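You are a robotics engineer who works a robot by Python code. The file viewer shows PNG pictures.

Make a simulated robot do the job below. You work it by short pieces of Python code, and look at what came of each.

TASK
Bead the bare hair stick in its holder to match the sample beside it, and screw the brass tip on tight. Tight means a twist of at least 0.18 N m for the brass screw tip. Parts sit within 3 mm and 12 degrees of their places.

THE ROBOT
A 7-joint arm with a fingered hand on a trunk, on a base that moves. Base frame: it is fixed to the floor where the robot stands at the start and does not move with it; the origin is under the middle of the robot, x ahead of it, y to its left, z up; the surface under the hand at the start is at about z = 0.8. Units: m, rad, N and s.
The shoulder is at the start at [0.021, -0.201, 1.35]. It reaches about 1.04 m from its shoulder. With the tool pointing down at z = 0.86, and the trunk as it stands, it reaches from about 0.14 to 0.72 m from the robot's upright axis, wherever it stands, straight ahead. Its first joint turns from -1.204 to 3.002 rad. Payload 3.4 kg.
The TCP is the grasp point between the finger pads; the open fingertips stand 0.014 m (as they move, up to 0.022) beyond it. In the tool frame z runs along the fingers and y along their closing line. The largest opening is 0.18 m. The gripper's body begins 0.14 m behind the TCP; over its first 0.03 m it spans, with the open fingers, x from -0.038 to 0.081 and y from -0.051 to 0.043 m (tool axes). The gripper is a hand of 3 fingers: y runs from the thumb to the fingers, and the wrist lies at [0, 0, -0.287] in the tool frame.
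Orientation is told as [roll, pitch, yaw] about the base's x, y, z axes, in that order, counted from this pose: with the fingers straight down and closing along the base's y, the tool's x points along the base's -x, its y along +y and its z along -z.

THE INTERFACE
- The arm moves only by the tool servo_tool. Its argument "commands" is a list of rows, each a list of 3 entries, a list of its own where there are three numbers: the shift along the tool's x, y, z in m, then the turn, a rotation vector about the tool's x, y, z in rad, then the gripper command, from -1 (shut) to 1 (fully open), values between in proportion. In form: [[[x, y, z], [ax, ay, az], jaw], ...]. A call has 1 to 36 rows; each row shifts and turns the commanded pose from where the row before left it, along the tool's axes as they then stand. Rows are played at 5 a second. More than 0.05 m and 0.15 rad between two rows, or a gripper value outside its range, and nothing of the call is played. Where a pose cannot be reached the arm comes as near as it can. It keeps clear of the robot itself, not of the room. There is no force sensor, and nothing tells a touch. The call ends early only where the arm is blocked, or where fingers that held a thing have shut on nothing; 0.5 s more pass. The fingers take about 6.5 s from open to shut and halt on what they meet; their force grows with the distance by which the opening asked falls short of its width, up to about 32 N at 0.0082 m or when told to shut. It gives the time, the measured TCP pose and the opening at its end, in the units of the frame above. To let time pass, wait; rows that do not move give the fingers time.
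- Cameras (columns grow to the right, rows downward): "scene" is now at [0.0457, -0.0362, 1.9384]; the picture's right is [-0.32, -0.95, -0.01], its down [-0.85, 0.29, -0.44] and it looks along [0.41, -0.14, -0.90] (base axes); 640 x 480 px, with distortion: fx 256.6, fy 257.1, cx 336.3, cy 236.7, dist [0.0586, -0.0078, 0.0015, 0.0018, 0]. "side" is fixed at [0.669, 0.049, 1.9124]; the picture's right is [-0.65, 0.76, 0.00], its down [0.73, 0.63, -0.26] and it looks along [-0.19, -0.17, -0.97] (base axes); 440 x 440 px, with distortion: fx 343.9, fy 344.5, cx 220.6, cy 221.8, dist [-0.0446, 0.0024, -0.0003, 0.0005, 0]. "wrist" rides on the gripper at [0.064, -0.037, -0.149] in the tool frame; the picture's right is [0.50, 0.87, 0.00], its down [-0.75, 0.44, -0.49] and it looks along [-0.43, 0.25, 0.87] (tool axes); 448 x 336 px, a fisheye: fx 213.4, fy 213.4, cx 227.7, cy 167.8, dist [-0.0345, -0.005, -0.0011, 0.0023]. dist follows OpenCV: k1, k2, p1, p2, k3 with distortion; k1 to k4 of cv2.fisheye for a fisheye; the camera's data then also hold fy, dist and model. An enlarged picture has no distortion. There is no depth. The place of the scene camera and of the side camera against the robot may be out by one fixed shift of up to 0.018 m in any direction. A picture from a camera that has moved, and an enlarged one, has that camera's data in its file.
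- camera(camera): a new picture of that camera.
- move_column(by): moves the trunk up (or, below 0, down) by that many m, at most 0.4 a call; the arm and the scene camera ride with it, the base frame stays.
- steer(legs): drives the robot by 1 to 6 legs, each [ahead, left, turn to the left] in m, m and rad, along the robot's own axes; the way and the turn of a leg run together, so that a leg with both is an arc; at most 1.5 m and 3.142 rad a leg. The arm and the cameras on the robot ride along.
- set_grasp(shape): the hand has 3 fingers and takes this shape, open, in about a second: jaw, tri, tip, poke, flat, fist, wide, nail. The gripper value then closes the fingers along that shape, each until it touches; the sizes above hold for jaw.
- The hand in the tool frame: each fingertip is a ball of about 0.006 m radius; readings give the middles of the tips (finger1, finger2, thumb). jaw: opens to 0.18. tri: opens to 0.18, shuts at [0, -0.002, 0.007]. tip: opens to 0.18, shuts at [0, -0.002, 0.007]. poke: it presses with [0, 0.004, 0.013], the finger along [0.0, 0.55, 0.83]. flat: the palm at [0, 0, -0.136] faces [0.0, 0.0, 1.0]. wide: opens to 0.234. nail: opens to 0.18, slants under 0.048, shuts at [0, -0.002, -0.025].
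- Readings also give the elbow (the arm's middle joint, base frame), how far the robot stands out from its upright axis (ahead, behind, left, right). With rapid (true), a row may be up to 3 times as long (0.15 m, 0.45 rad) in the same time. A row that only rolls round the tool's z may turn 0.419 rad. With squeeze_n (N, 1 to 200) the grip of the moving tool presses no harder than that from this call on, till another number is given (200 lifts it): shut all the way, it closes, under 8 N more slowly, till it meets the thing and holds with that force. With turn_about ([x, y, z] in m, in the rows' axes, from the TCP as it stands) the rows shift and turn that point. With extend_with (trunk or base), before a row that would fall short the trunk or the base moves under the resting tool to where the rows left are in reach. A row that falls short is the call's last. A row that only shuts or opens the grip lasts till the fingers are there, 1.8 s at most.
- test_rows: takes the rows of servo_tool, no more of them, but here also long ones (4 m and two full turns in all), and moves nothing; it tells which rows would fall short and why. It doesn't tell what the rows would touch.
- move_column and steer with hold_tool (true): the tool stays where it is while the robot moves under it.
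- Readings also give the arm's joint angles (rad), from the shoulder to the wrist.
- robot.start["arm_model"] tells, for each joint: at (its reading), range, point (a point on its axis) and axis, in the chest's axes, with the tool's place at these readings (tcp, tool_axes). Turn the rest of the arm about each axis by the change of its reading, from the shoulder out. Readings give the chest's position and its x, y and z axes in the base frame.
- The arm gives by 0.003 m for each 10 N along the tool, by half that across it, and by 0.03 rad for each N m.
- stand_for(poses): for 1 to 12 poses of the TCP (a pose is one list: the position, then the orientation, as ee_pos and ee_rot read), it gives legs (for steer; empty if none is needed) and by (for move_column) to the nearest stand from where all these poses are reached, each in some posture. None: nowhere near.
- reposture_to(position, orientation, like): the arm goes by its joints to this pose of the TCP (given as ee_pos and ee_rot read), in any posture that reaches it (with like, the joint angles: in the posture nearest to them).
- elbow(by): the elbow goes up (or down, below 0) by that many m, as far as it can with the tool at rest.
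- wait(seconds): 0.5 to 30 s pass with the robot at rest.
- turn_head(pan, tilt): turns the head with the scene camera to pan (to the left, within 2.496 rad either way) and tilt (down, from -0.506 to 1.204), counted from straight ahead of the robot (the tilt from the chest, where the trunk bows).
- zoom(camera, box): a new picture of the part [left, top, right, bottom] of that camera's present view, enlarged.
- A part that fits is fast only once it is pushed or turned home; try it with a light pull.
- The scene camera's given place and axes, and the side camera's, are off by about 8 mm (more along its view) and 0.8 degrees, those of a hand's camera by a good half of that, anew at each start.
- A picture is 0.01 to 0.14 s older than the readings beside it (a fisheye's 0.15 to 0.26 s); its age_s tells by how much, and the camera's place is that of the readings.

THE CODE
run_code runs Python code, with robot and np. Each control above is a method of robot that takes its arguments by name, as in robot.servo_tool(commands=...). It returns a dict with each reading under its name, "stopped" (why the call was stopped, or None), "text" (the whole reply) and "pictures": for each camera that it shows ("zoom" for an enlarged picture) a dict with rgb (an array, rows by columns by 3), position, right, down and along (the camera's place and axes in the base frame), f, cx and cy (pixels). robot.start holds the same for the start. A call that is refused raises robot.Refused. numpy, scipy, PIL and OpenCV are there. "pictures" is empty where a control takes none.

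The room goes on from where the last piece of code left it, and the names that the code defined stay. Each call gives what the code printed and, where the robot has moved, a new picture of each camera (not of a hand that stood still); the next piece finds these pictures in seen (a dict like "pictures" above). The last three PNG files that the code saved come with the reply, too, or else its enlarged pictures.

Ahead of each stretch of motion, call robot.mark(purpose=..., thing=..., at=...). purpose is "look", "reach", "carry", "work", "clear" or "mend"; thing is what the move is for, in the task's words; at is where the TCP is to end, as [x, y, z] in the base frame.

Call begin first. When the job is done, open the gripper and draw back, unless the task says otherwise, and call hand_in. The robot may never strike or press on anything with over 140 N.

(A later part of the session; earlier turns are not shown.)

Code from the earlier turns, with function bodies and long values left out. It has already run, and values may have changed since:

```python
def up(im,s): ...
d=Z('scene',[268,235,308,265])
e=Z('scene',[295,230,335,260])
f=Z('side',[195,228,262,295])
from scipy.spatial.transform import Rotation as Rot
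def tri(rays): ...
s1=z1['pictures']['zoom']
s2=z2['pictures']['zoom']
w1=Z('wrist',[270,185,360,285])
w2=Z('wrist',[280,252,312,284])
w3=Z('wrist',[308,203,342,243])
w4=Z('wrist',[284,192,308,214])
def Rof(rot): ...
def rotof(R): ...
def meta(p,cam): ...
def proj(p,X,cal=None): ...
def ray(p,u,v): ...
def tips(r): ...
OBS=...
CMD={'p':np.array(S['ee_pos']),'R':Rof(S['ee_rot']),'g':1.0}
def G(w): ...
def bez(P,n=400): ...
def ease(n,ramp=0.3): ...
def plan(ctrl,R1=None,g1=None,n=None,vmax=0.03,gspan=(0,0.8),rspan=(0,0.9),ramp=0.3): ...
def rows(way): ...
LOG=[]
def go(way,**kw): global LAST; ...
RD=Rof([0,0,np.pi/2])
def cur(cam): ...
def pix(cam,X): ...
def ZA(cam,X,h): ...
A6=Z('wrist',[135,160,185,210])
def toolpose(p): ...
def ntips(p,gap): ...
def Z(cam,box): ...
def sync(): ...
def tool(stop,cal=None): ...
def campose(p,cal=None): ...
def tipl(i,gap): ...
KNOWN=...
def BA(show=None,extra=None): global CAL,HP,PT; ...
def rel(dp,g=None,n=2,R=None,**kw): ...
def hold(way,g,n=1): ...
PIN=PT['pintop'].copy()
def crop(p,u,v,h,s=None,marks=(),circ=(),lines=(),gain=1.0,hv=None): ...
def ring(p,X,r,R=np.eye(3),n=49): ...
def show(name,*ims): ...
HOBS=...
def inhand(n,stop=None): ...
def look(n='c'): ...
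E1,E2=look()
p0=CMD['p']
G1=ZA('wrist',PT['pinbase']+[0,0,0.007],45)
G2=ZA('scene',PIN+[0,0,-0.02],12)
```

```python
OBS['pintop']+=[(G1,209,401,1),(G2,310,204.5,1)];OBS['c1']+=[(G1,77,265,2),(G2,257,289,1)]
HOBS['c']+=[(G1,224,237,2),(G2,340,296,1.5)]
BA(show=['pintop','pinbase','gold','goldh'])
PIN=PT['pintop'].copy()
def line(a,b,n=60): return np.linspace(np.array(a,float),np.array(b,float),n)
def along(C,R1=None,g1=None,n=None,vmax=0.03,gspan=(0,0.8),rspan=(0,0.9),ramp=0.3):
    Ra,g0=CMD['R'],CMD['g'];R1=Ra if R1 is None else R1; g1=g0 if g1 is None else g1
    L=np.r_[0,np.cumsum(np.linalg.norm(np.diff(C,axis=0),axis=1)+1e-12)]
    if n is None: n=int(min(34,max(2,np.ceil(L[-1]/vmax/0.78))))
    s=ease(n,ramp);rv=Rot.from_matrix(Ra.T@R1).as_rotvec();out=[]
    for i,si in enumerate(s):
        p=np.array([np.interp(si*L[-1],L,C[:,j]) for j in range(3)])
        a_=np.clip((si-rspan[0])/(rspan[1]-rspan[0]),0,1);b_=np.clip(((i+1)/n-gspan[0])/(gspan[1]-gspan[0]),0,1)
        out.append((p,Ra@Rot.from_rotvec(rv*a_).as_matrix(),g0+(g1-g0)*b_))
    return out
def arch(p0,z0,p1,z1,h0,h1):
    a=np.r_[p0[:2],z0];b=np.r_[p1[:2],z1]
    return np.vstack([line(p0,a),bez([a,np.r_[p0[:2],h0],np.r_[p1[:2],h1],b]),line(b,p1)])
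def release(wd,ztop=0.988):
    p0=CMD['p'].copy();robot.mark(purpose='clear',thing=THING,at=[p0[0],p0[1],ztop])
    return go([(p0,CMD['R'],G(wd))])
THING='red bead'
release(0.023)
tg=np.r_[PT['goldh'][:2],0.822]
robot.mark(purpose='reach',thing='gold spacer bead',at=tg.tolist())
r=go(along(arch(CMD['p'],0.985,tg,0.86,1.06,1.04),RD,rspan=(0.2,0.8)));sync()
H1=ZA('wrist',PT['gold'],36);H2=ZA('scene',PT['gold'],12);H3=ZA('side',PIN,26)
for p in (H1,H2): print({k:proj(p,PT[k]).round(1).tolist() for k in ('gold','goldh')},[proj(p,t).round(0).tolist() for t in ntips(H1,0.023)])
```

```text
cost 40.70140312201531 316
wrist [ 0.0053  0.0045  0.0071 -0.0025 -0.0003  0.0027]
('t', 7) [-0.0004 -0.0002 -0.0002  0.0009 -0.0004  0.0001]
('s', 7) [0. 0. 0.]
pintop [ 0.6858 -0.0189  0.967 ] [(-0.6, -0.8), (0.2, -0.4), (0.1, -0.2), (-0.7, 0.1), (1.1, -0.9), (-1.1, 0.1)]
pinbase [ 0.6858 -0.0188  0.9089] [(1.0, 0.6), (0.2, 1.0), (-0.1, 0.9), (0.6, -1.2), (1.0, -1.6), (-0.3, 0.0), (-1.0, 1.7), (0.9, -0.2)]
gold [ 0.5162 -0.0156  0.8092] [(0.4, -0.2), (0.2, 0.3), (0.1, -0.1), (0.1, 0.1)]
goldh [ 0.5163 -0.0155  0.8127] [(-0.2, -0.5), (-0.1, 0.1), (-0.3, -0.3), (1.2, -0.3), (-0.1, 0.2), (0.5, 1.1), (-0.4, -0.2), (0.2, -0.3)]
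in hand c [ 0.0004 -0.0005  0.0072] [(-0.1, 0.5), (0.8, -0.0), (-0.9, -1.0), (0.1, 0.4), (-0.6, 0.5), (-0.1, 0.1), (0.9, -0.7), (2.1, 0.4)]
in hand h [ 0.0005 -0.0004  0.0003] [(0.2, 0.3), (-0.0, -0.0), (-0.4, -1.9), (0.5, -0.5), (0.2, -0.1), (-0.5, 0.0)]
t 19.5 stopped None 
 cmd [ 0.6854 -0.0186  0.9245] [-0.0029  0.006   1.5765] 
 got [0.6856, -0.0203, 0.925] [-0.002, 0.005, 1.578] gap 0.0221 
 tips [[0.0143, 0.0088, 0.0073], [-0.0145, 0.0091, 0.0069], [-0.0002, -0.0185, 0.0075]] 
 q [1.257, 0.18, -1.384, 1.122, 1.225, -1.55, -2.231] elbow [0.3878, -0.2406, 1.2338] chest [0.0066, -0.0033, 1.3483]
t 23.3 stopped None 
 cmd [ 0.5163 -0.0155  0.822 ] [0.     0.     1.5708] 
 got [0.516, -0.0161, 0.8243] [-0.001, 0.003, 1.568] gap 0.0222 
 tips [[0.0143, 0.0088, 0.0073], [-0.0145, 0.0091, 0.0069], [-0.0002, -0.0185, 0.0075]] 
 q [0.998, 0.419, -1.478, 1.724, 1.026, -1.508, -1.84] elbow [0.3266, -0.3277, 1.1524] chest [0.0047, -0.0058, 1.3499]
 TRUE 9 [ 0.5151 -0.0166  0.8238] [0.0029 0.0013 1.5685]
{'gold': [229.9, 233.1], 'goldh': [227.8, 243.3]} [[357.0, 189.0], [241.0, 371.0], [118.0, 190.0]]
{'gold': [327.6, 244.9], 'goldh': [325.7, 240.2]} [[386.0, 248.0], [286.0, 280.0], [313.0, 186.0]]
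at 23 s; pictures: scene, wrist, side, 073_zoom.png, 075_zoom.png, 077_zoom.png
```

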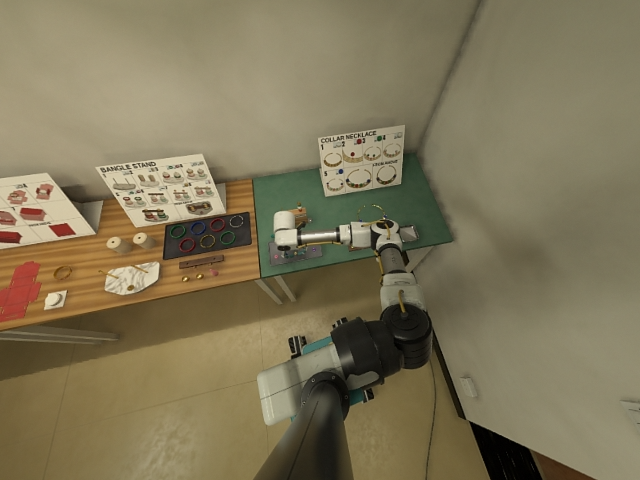

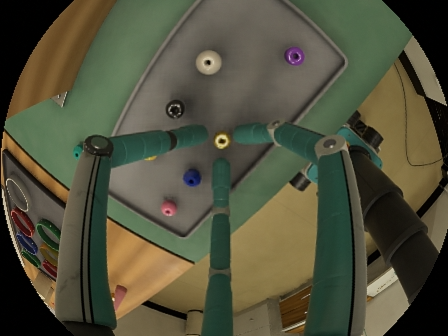

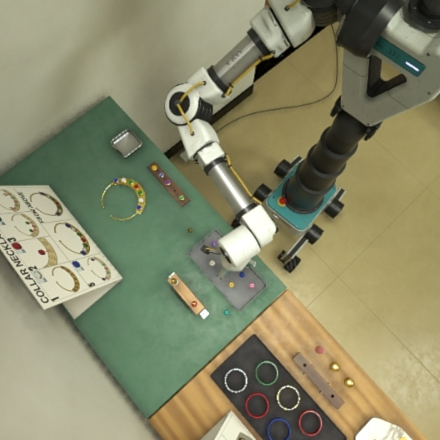

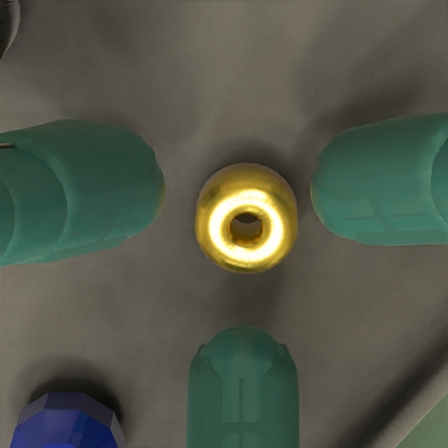

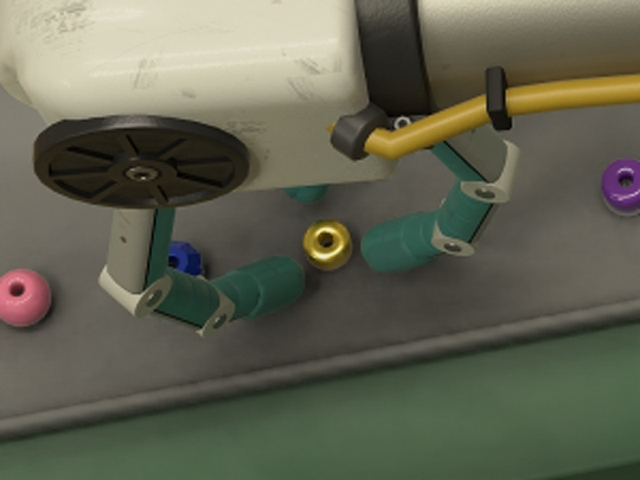

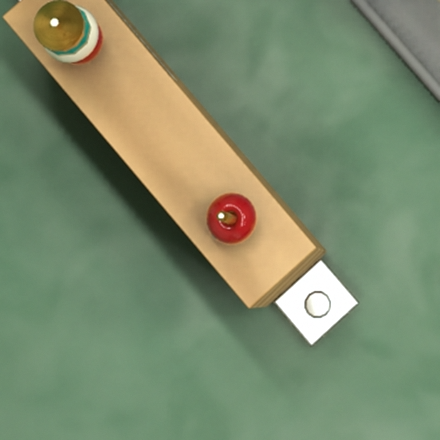

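```python
HOBS={}
OBS['gold']+=[(H1,246.5,218,1.5),(H2,327.5,245)];OBS['goldh']+=[(H1,246,229,1.5),(H2,326,240)]
OBS['pink']+=[(H2,21,297)]
KNOWN+=[(H1,357,188,tipl(0,.023),3),(H1,242,369,tipl(1,.023),3),(H1,119,188,tipl(2,.023),3),(H2,381,250,tipl(0,.023),2),(H2,284,278,tipl(1,.023),2),(H2,308,183,tipl(2,.023),2.5)]
BA(show=['gold','goldh'])
o,R,_=tool(len(LOG));print('tips middle',o+R@[0,0,.007],'bead - tips middle',PT['gold']-(o+R@[0,0,.007]))
show('m1',crop(w2,200,240,70,hv=130,s=3),crop(w3,274,195,40,s=9))
```

```text
cost 46.49601475909767 310
wrist [ 0.0051  0.0047  0.007  -0.0023 -0.      0.0021]
('t', 9) [ 0.0008  0.0022  0.0005  0.0003 -0.0002 -0.0001]
('s', 9) [ 0.      0.0001 -0.    ]
gold [ 0.516  -0.0157  0.8089] [(0.6, -0.1), (0.2, 0.2), (-0.1, -0.3), (0.1, 0.0), (-1.4, 1.4), (1.0, 0.0)]
goldh [ 0.5161 -0.0157  0.8126] [(0.1, -0.5), (-0.1, -0.1), (-0.3, -0.3), (1.8, -0.5), (-0.1, -0.0), (1.1, 0.9), (-0.2, -0.1), (0.3, -0.1), (-2.3, 0.9), (0.5, 0.2)]
tips middle [ 0.5159 -0.0145  0.8173] bead - tips middle [ 0.0001 -0.0013 -0.0084]
at 23 s; pictures: m1.png
```

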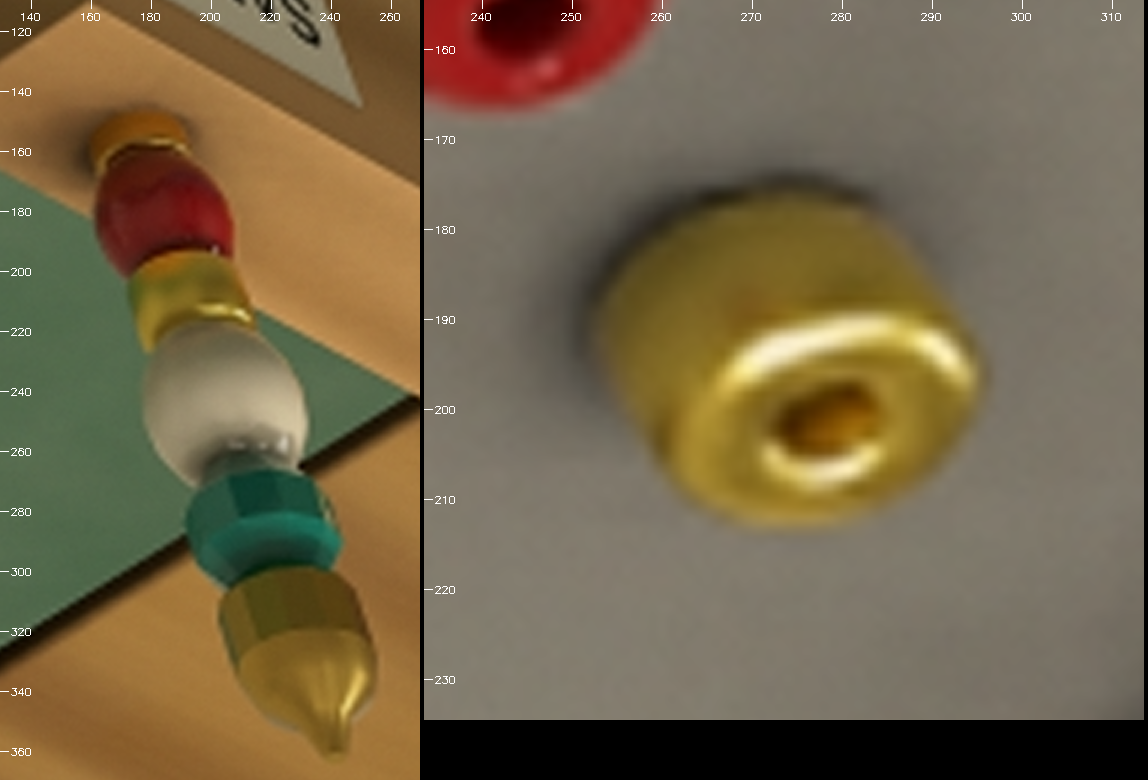

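```python
THING='gold spacer bead'
robot.mark(purpose='reach',thing=THING,at=[0.516,-0.0157,0.818])
r=go(hold(rel([0.0001,-0.0013,-0.0063],n=3),-1,2),squeeze_n=5);sync()
I1=ZA('wrist',PT['gold'],36);I2=ZA('scene',PT['gold'],12)
for p in (I1,I2): print({k:proj(p,PT[k]).round(1).tolist() for k in ('gold','goldh')},[proj(p,t).round(0).tolist() for t in ntips(I1,0.013)])
```

```text
t 25.2 stopped None 
 cmd [ 0.5152 -0.0179  0.8175] [0.0029 0.0013 1.5685] 
 got [0.5168, -0.0175, 0.8177] [0.001, 0.002, 1.567] gap 0.0114 
 tips [[0.0103, 0.0063, 0.0076], [-0.0104, 0.0051, 0.0068], [0.0003, -0.0116, 0.0073]] 
 q [0.991, 0.417, -1.482, 1.712, 1.019, -1.497, -1.847] elbow [0.3274, -0.3292, 1.1531] chest [0.0042, -0.0057, 1.3499]
 TRUE 10 [ 0.5171 -0.016   0.8183] [ 0.0004 -0.0005  1.5701]
{'gold': [227.0, 230.8], 'goldh': [225.5, 242.2]} [[305.0, 188.0], [222.0, 319.0], [134.0, 188.0]]
{'gold': [312.2, 244.3], 'goldh': [310.2, 239.4]} [[352.0, 245.0], [281.0, 268.0], [300.0, 201.0]]
at 25 s; pictures: scene, wrist, side, 081_zoom.png, 083_zoom.png
```

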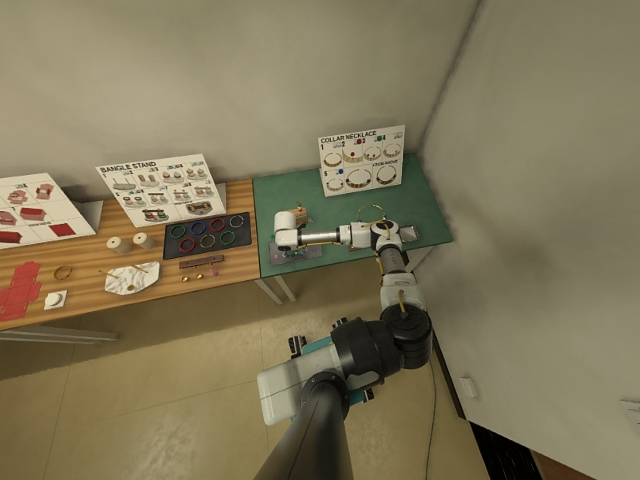

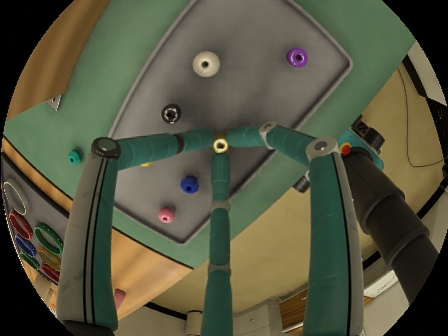

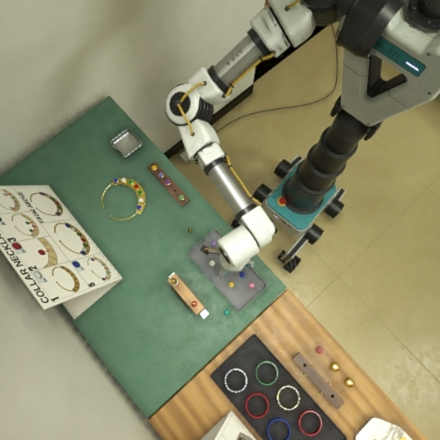

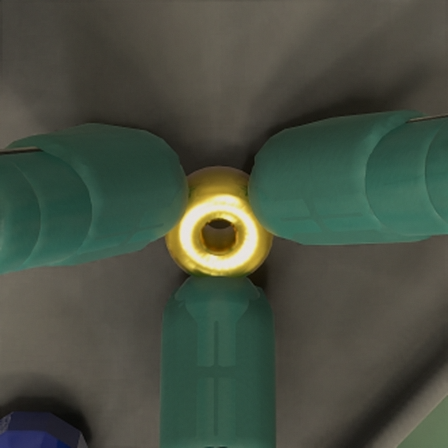

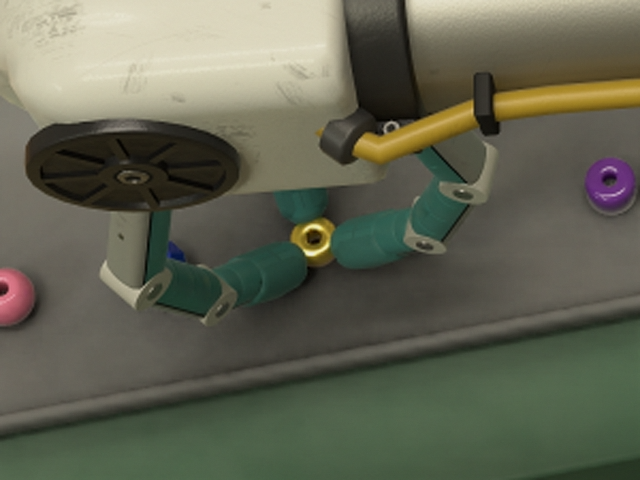

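```python
HP={'c':np.array([0,0,0.009]),'h':np.array([0,0,0.005])}
robot.mark(purpose='carry',thing=THING,at=[PIN[0],PIN[1],0.937])
tg=np.r_[PIN[:2],0.9855]
r=go(along(arch(CMD['p'],0.84,tg,0.995,1.0,1.06),RD,n=16,rspan=(0.2,0.8)));sync()
J1,J2=look()
```

```text
t 26.7 stopped stopped in row 6: the held thing left the tool; the commanded pose is now the measured one 
 cmd [ 0.6858 -0.0189  0.9855] [-0.      0.      1.5708] 
 got [0.5251, -0.0205, 0.9016] [-0.002, 0.001, 1.569] gap 0.0 
 tips [[0.0049, 0.0044, 0.0076], [-0.0054, 0.0041, 0.0075], [0.001, -0.0053, 0.0088]] 
 q [1.089, 0.445, -1.405, 1.819, 1.129, -1.627, -1.815] elbow [0.3444, -0.339, 1.1871] chest [0.0048, -0.0058, 1.3499]
 TRUE 11 [ 0.5241 -0.0189  0.9003] [-0.0002  0.0008  1.5672]
{'pintop': [-53.1, 325.4], 'pinbase': [208.1, 353.7], 'c1': [175.8, 381.2]} {'c': [519.6, 500.1], 'h': [519.5, 502.5]} 245.9
{'pintop': [306.9, 220.4], 'pinbase': [343.5, 326.5], 'c1': [255.2, 304.5]} {'c': [500.2, 831.4], 'h': [498.1, 825.7]} 4141.0
at 27 s; pictures: scene, wrist, side, m1.png
```

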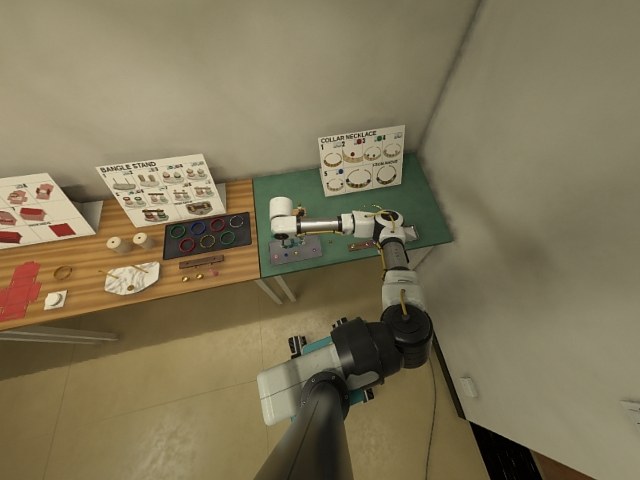

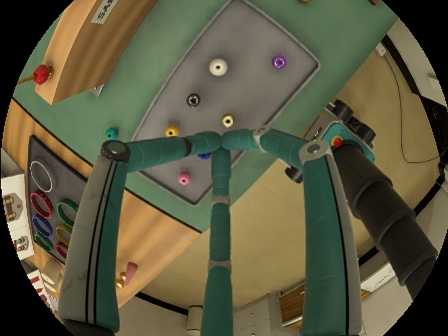

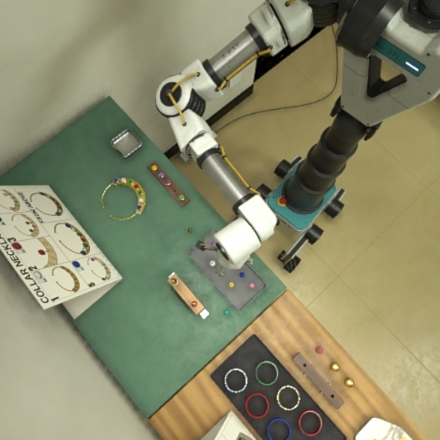

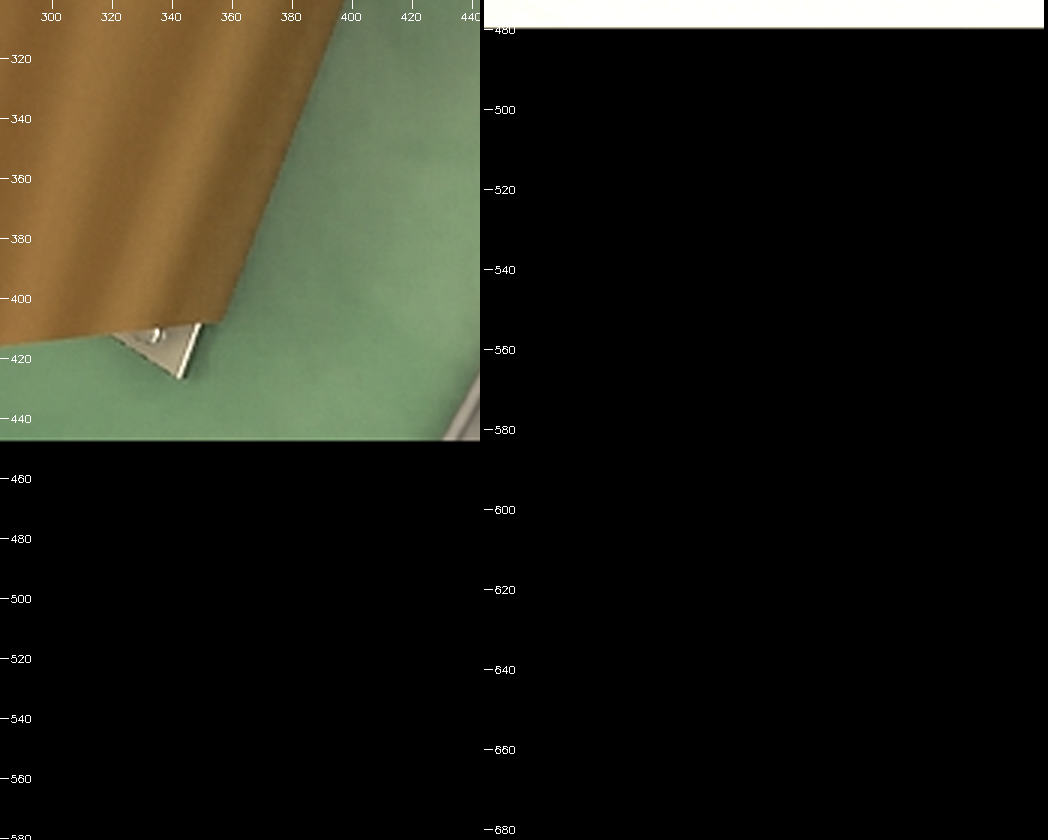

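```python
K1=ZA('wrist',PT['gold'],30);K2=ZA('scene',PT['gold'],12)
for p in (K1,K2): print({k:proj(p,PT[k]).round(1).tolist() for k in ('gold','goldh')},p['f'])
show('m1',crop(I1,220,225,80,s=4,gain=1.4),crop(I2,313,240,50,s=6,gain=1.4,marks=[proj(I2,PT['gold']),proj(I2,PT['goldh'])]))
show('m2',K1['rgb'],K2['rgb'])
```

```text
{'gold': [223.2, 231.1], 'goldh': [222.5, 238.0]} 1484.0
{'gold': [312.1, 245.0], 'goldh': [310.2, 240.2]} 4141.0
at 27 s; pictures: m1.png, m2.png
```

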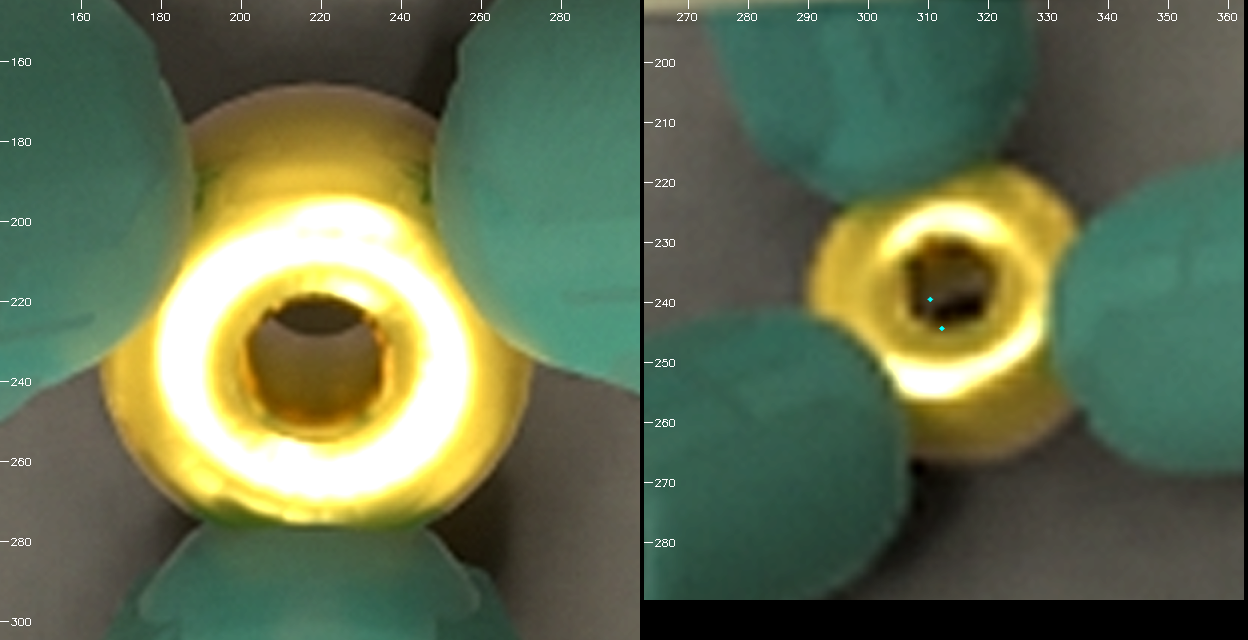

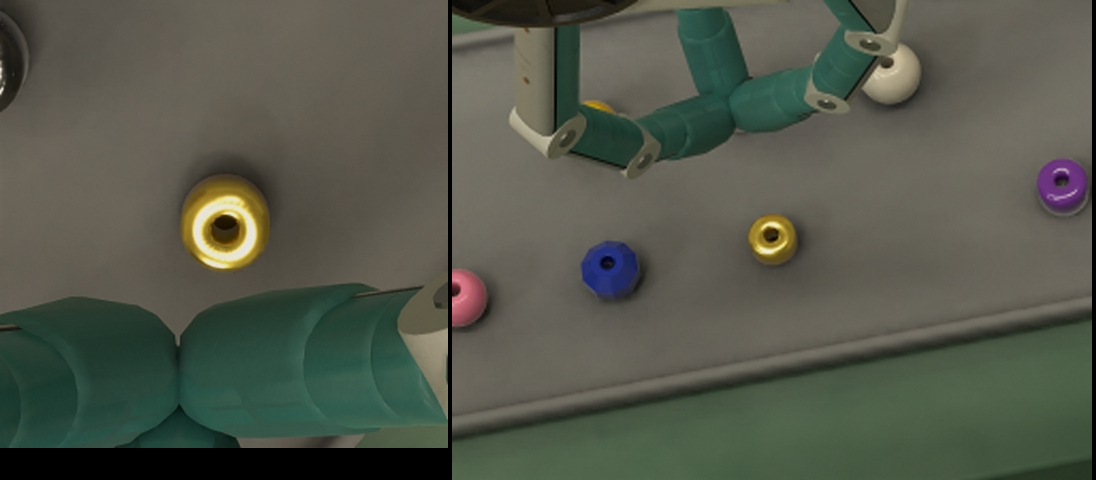

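```python
OBS['pink']+=[(K2,9,297.5,2)]
OBS['gold2']=[(K1,225.5,222,1),(K2,321,239.5)];OBS['gold2h']=[(K1,225,229,1),(K2,319.5,234.5)]
def onplane(p,u,v,z):
    o,dd=ray(p,u,v);return o+dd*(z-o[2])/dd[2]
K3=ZA('side',PT['gold'],26)
print(onplane(K1,225,229,.8126),onplane(K2,319.5,234.5,.8126))
GP=onplane(K2,319.5,234.5,.8126)
robot.mark(purpose='mend',thing=THING,at=[GP[0],GP[1],0.80])
r=robot.set_grasp(shape='nail');LAST=r;LOG.append(({},r));CMD['g']=1.0;print(r['text']);sync()
```

```text
[ 0.5165 -0.0172  0.8126] [ 0.5169 -0.0188  0.8126]
time: 27.6
ee_pos: [0.5254, -0.0202, 0.902]
ee_rot: [0.0, 0.003, 1.569]
finger_gap: 0.1764
shape: nail
fingertips: [[0.0791, 0.046, 0.0084], [-0.0806, 0.046, 0.0077], [-0.0002, -0.0918, 0.008]]
joint angles: [1.089, 0.445, -1.403, 1.817, 1.131, -1.628, -1.815]
elbow: [0.3444, -0.339, 1.1871]
trunk travel left (down, up): [-0.455, 0.088]
robot x, y, heading: [0.0013, -0.0005, 0.001]
stands out: [0.626, 0.255, 0.236, 0.409]
chest position: [0.0048, -0.0058, 1.3499]
chest axes: [[1.0, 0.0, -0.0072], [0.0, 1.0, 0.0029], [0.0072, -0.0029, 1.0]]
head pan, tilt: [-0.328, 1.117]
 TRUE 12 [ 0.5244 -0.0185  0.9006] [0.0007 0.0014 1.5673]
at 28 s; pictures: scene, wrist, side, 094_zoom.png
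```

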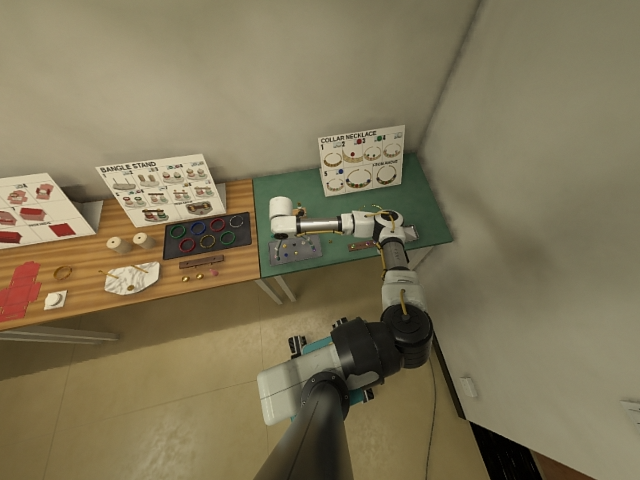

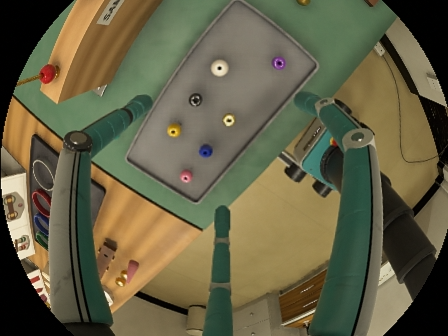

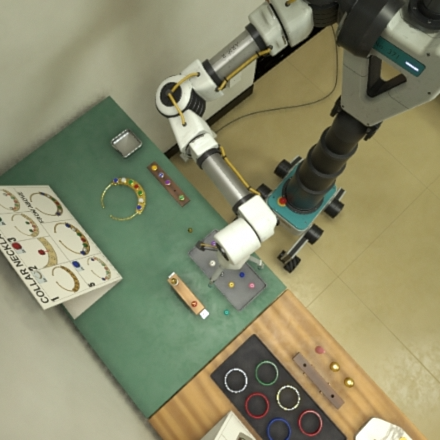

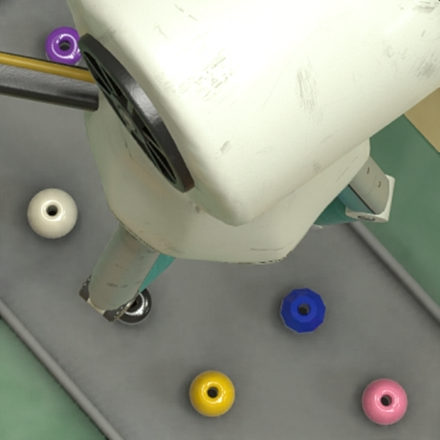

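```python
RG=Rof([0,0,np.radians(102)])
r=go(plan([[GP[0],GP[1]-0.0005,0.885],[GP[0],GP[1]-0.0005,0.838]],RG,G(0.024),n=28,gspan=(0,0.95)));sync()
L1=ZA('wrist',GP+[0,0,0.02],60);L2=ZA('scene',GP+[0,0,0.02],14)
print(robot.test_rows(commands=[[[0,0,0],[0,0,0],G(0.012)]])['text'])
```

```text
t 33.8 stopped None 
 cmd [ 0.5169 -0.0193  0.838 ] [-0.      0.      1.7802] 
 got [0.5182, -0.0212, 0.8384] [-0.001, -0.002, 1.779] gap 0.024 
 tips [[0.0156, 0.0081, -0.0246], [-0.017, 0.0087, -0.0252], [0.0006, -0.0179, -0.0249]] 
 q [1.031, 0.442, -1.489, 1.758, 1.058, -1.51, -2.039] elbow [0.3307, -0.3341, 1.1645] chest [0.0047, -0.0058, 1.3499]
 TRUE 13 [ 0.5161 -0.0214  0.8365] [-0.0015 -0.0011  1.7783]
every row is in reach
fingertips at the last pose, as now bent (base frame): [[0.513, -0.039, 0.863], [0.506, -0.008, 0.863], [0.536, -0.018, 0.863]]
at 34 s; pictures: scene, wrist, side, 100_zoom.png, 102_zoom.png
```

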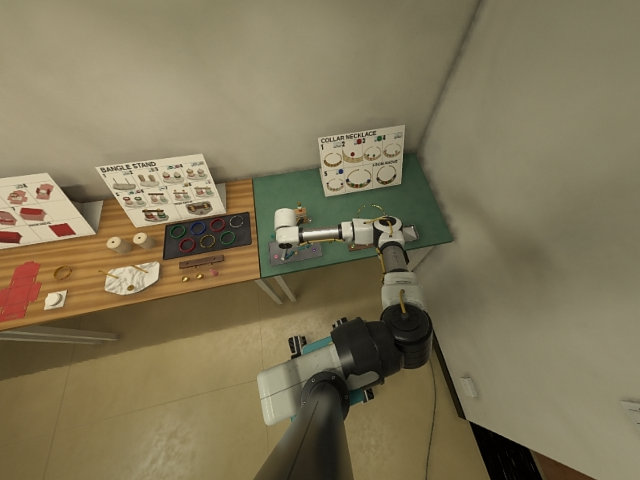

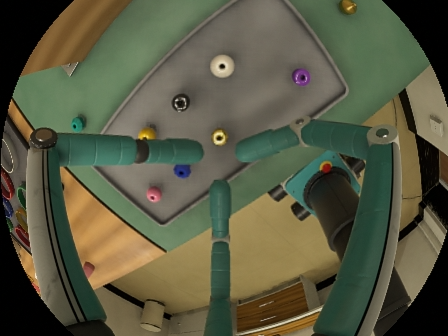

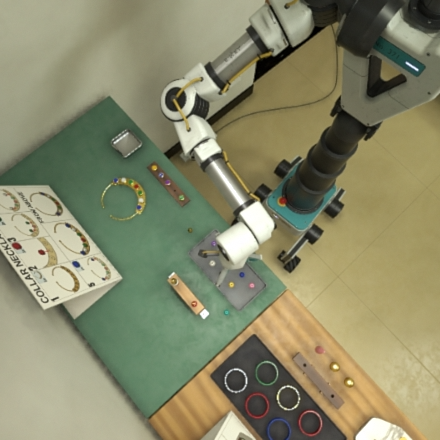

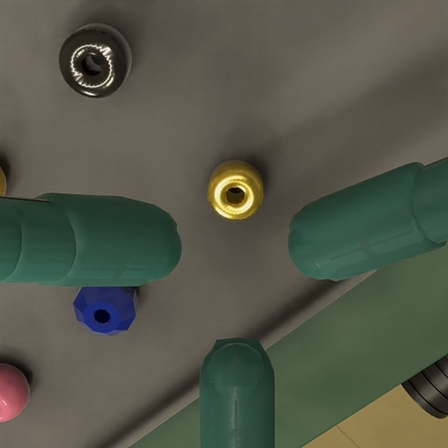

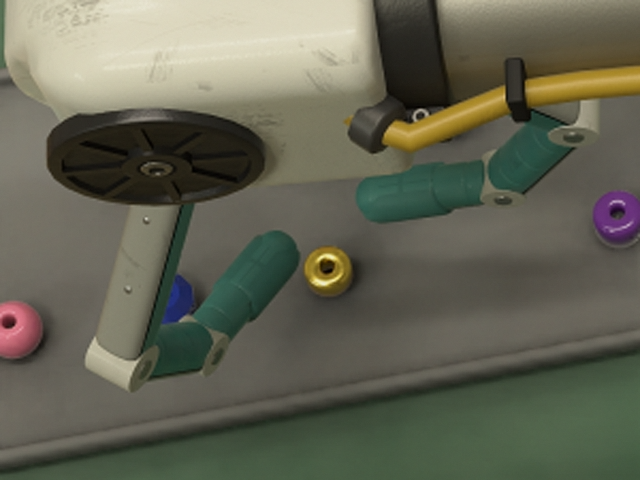

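```python
L3=Z('wrist',[230,100,320,175]);L4=Z('wrist',[185,170,255,260]);L5=ZA('side',GP+[0,0,0.04],32)
for p in (L1,L2,L3,L4,L5): print(p['f'],p['cx'],p['cy'])
```

```text
729.7 262.5 297.6
4141.0 977.2 9.5
943.5 -10.4 375.0
969.5 262.8 -10.1
2357.7 141.4 -55.9
at 34 s; pictures: 105_zoom.png, 106_zoom.png, 108_zoom.png
```

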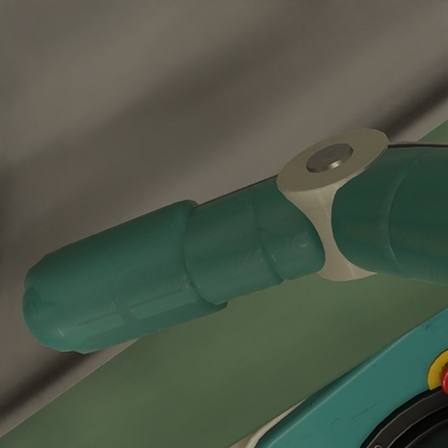

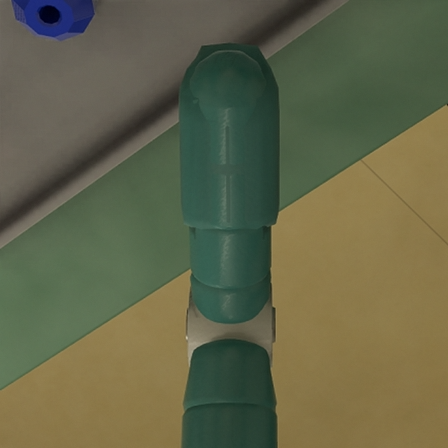

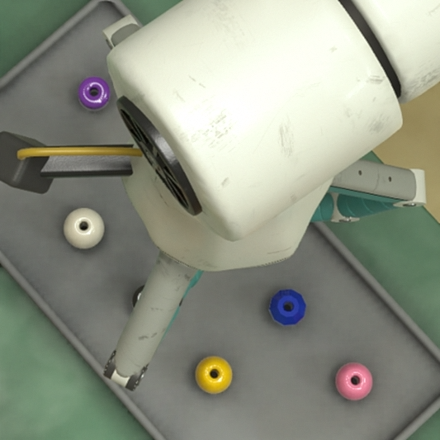

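```python
def tipn(i,gap): return tipl(i,gap)+[0,0,-0.032]
OBS['gold2']+=[(L1,235,189,1),(L2,328.5,271)];OBS['gold2h']+=[(L1,235,195,1),(L2,327,266)]
OBS['pink']+=[(L2,14.5,329.5,1.5),(L5,354.5,381)]
OBS['blackh']=[(d,404,142),(f,174.5,298),(w3,189,272.5),(L1,92,64.5)]
OBS['blueh']=[(d,274,312),(f,308,306),(w3,353.5,260),(L1,101.5,316),(A6,330,153,2),(L5,287.5,306.5)]
OBS['yellowh']=[(d,255,169),(f,237.5,370),(w3,262.5,325),(L5,213.5,374)]
KNOWN+=[(L1,321,243,tipn(0,.024),3),(L1,237,370,tipn(1,.024),3),(L1,149,245,tipn(2,.024),3),(L2,377,200,tipn(0,.024),2),(L2,278,251,tipn(1,.024),2)]
HP={};BA(show=['gold2','gold2h','blackh','blueh','yellowh'])
o,R,_=tool(len(LOG))
X,e_=tri([ray(L4,274,324),ray(L2,218,354)]);xl=R.T@(X-o);print('joint',xl,e_,'radial',xl[:2]@[-.866,.5])
X,e_=tri([ray(L4,229,84),ray(L2,278,251)]);xl=R.T@(X-o);print('tip',xl,e_,'radial',xl[:2]@[-.866,.5])
print('tips middle',o+R@[0,0,-.025])
# tray corner, rim top
print(tri([ray(e,421,405),ray(f,135,10),ray(w1,188,48)]),tri([ray(e,349,53),ray(s1,131,145),ray(w4,215,386)]))
print(onplane(s2,150,424,.809))
```

```text
cost 57.87694520479832 388
wrist [ 0.0051  0.0048  0.0071 -0.0014  0.0003  0.0021]
('t', 13) [ 0.0002  0.0009  0.0007  0.0005 -0.      0.0002]
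('s', 13) [0.     0.0003 0.    ]
gold2 [ 0.517  -0.0183  0.8079] [(-0.3, -0.3), (0.2, 0.0), (-0.1, 0.5), (0.3, 0.1)]
gold2h [ 0.517  -0.0183  0.8119] [(0.3, -0.2), (0.1, -0.0), (-0.6, 0.2), (0.1, 0.0)]
blackh [ 0.5617 -0.022   0.8161] [(1.8, 1.8), (-0.6, 1.3), (0.3, 1.2), (-0.3, -0.0)]
blueh [0.5221 0.0292 0.817 ] [(-0.5, -1.1), (0.3, -0.3), (0.4, -0.5), (0.3, 0.0), (-0.5, -1.6), (0.8, -0.2)]
yellowh [0.5677 0.0229 0.8184] [(-0.3, -0.3), (-0.0, -0.1), (-0.5, -0.0), (0.7, -0.5)]
joint [-0.0444  0.0333 -0.0382] [0.00011265632943506389, 0.00011265632943504951] radial 0.05504585953958212
tip [-0.0154  0.0089 -0.0255] [6.321257419563375e-05, 6.321257419560692e-05] radial 0.017814735442875693
tips middle [ 0.5163 -0.0205  0.8622]
(array([ 0.4634, -0.1314,  0.8068]), [0.0011899645248286351, 0.0003233134827194583, 0.0011641082422791309]) (array([ 0.581 , -0.1465,  0.8101]), [0.0006392929224077636, 0.001105076953015229, 0.0006906759617442762])
[0.4969 0.1096 0.809 ]
at 34 s; pictures: none, as the robot has not moved
```

```python
RG=Rof([0,0,np.radians(110)])
robot.mark(purpose='mend',thing=THING,at=[0.517,-0.0183,0.785])
r=go(rel([0.0007,0.0020,-0.048],n=6,R=RG,rspan=(0,0.7)));sync()
M1=ZA('wrist',PT['gold2'],40);M2=ZA('scene',PT['gold2'],12)
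o,R,_=tool(len(LOG))
for p in (M1,M2): print({k:proj(p,PT[k]).round(1).tolist() for k in ('gold2','gold2h')},[proj(p,o+R@tipn(i,.024)).round(0).tolist() for i in range(3)])
```

```text
t 35.4 stopped None 
 cmd [ 0.5168 -0.0194  0.7885] [0.     0.     1.9199] 
 got [0.5174, -0.0186, 0.7934] [0.002, 0.002, 1.919] gap 0.024 
 tips [[0.0156, 0.0081, -0.0246], [-0.017, 0.0087, -0.0252], [0.0006, -0.0179, -0.0249]] 
 q [1.0, 0.407, -1.546, 1.662, 1.019, -1.428, -2.201] elbow [0.3298, -0.3231, 1.1537] chest [0.0047, -0.0057, 1.3499]
 TRUE 14 [ 0.5185 -0.0171  0.7903] [0.0016 0.0018 1.9189]
{'gold2': [225.9, 228.9], 'gold2h': [225.6, 243.8]} [[342.0, 186.0], [211.0, 380.0], [71.0, 187.0]]
{'gold2': [320.7, 239.5], 'gold2h': [319.0, 234.5]} [[373.0, 218.0], [286.0, 280.0], [276.0, 183.0]]
at 35 s; pictures: scene, wrist, side, 111_zoom.png, 113_zoom.png
```

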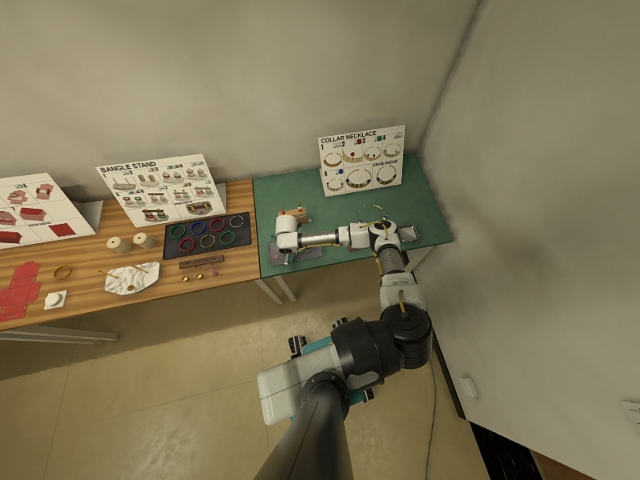

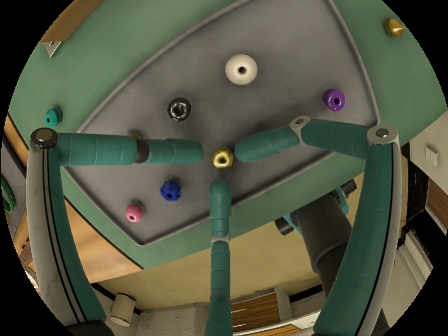

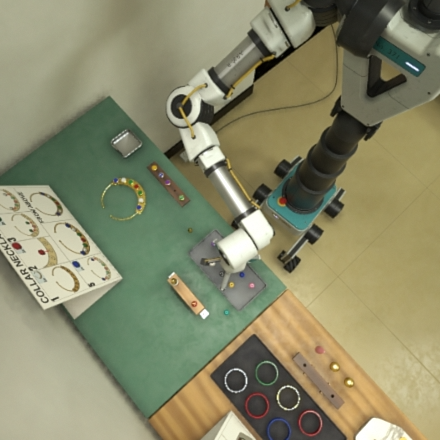

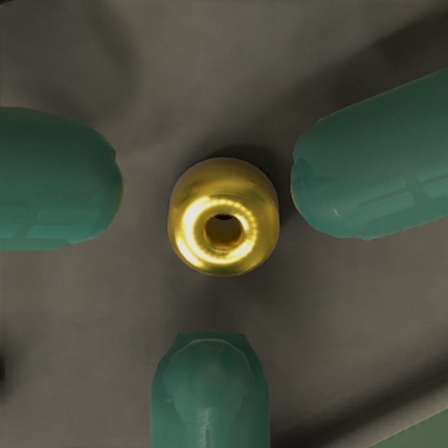

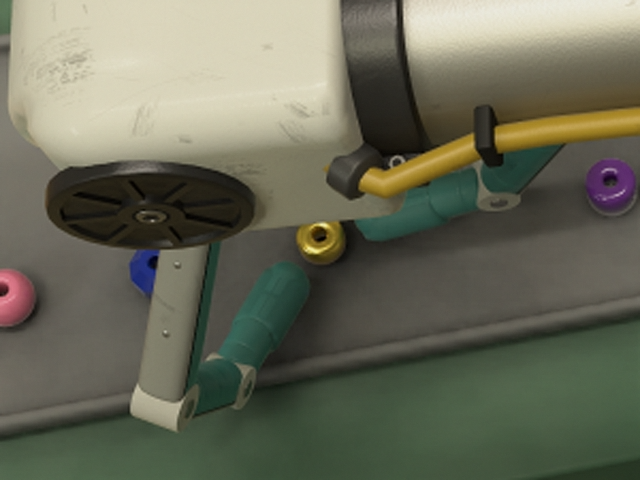

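```python
OBS['gold2']+=[(M1,223,216.5,1.5),(M2,321,239.5)];OBS['gold2h']+=[(M1,223,231,1.5),(M2,319.3,234.3)]
KNOWN+=[(M1,343,186,tipn(0,.024),3),(M1,210,386,tipn(1,.024),3),(M1,71,188,tipn(2,.024),3),(M2,376,220,tipn(0,.024),2),(M2,289,282,tipn(1,.024),2)]
M3=ZA('wrist',PT['white'],40);M4=ZA('wrist',PT['blueh'],40);M5=ZA('wrist',PT['tip'],20)
for p,k in ((M3,'whiteh'),(M3,'blackh'),(M4,'blueh'),(M5,'tiptop')): print(k,proj(p,PT[k]),p['f'])
```

```text
whiteh [219.4067 258.9434] 866.6
blackh [-66.773  450.5501] 866.6
blueh [246.1185 208.5025] 1017.3
tiptop [281.4002 295.4487] 344.7
at 35 s; pictures: 115_zoom.png, 116_zoom.png, 117_zoom.png
```

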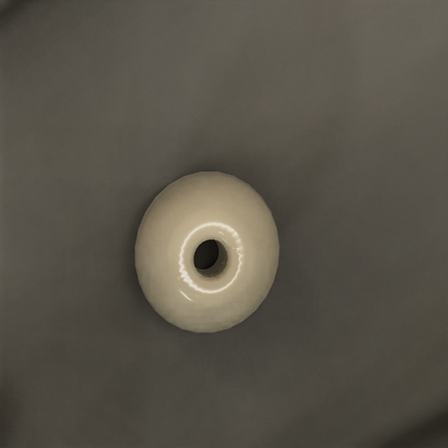

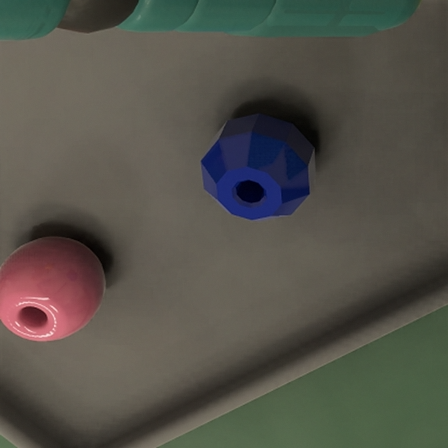

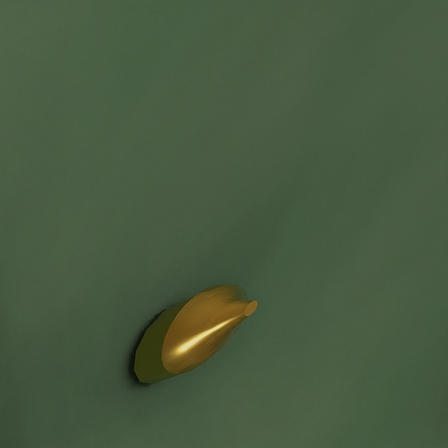

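```python
OBS['whiteh']+=[(M3,211,258.5,1.5)];OBS['blueh']+=[(M4,250,191,1.5)];OBS['tiptop']+=[(M5,251,309,2)];OBS['pink']+=[(M4,51,289,2),(M2,6.5,297.5,1.5)]
BA(show=['gold2','gold2h','whiteh','blueh','tiptop','pintop'])
o,R,_=tool(len(LOG));print('tips middle',o+R@[0,0,-.025],PT['gold2']-(o+R@[0,0,-.025]))
```

```text
cost 74.02233778174988 425
wrist [ 0.005   0.0048  0.0064 -0.0017  0.0003  0.0019]
('t', 14) [-0.0004 -0.0002  0.0029  0.0004 -0.0003  0.0001]
('s', 14) [0.0003 0.0001 0.0001]
gold2 [ 0.5171 -0.0183  0.8079] [(-0.4, -0.3), (0.2, -0.1), (-0.3, 0.8), (0.3, -0.1), (-0.2, -0.1), (0.4, 0.4)]
gold2h [ 0.5171 -0.0184  0.812 ] [(0.3, -0.2), (0.1, -0.2), (-0.7, 0.6), (0.2, -0.3), (-0.5, -0.2), (0.5, 0.5)]
whiteh [ 0.5557 -0.0661  0.8202] [(0.2, 0.2), (-0.2, 0.4), (0.1, -0.1), (-0.3, 0.6), (0.6, -0.6)]
blueh [0.5222 0.0293 0.8165] [(-0.4, -0.9), (0.4, -0.3), (0.4, -0.5), (0.6, -0.8), (-0.2, -1.8), (0.9, -0.2), (-0.8, 1.0)]
tiptop [ 0.5202 -0.1932  0.8185] [(-0.5, 0.9), (-0.3, 0.0), (0.3, -1.0)]
pintop [ 0.6857 -0.0185  0.9663] [(-0.7, -0.9), (0.3, -0.5), (0.3, -0.1), (-0.2, 0.1), (0.4, -0.7), (-0.4, 0.2)]
tips middle [ 0.5181 -0.0172  0.8183] [-0.001  -0.0011 -0.0103]
at 35 s; pictures: none, as the robot has not moved
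```

```python
r=go(plan([CMD['p']+[-0.001,-0.0011,-0.003],CMD['p']+[-0.001,-0.0011,-0.0088]],n=3));sync()
N1=ZA('wrist',PT['gold2'],40);N2=ZA('scene',PT['gold2'],12);N3=Z('wrist',[130,45,290,215])
o,R,_=tool(len(LOG))
for p in (N1,N2): print({k:proj(p,PT[k]).round(1).tolist() for k in ('gold2','gold2h')},[proj(p,o+R@tipn(i,.024)).round(0).tolist() for i in range(3)])
print({k:proj(N3,PT[k]).round(1).tolist() for k in ('whiteh','blackh','blueh')})
```

```text
t 36.5 stopped None 
 cmd [ 0.5175 -0.0182  0.7815] [0.0016 0.0018 1.9189] 
 got [0.5188, -0.0186, 0.7847] [-0.004, 0.001, 1.923] gap 0.0241 
 tips [[0.0156, 0.0081, -0.0246], [-0.017, 0.0087, -0.0252], [-0.0011, -0.0168, -0.0261]] 
 q [0.991, 0.405, -1.552, 1.648, 1.007, -1.412, -2.206] elbow [0.3266, -0.324, 1.1497] chest [0.0042, -0.0034, 1.3476]
 TRUE 15 [ 0.5179 -0.0191  0.7847] [-0.0025  0.0024  1.9203]
{'gold2': [224.9, 226.8], 'gold2h': [224.1, 243.0]} [[359.0, 158.0], [228.0, 350.0], [89.0, 158.0]]
{'gold2': [320.9, 238.2], 'gold2h': [319.3, 233.1]} [[383.0, 224.0], [297.0, 286.0], [287.0, 190.0]]
{'whiteh': [307.5, 113.9], 'blackh': [152.8, 216.9], 'blueh': [135.7, 417.0]}
at 37 s; pictures: scene, wrist, side, 120_zoom.png, 122_zoom.png, 123_zoom.png
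```

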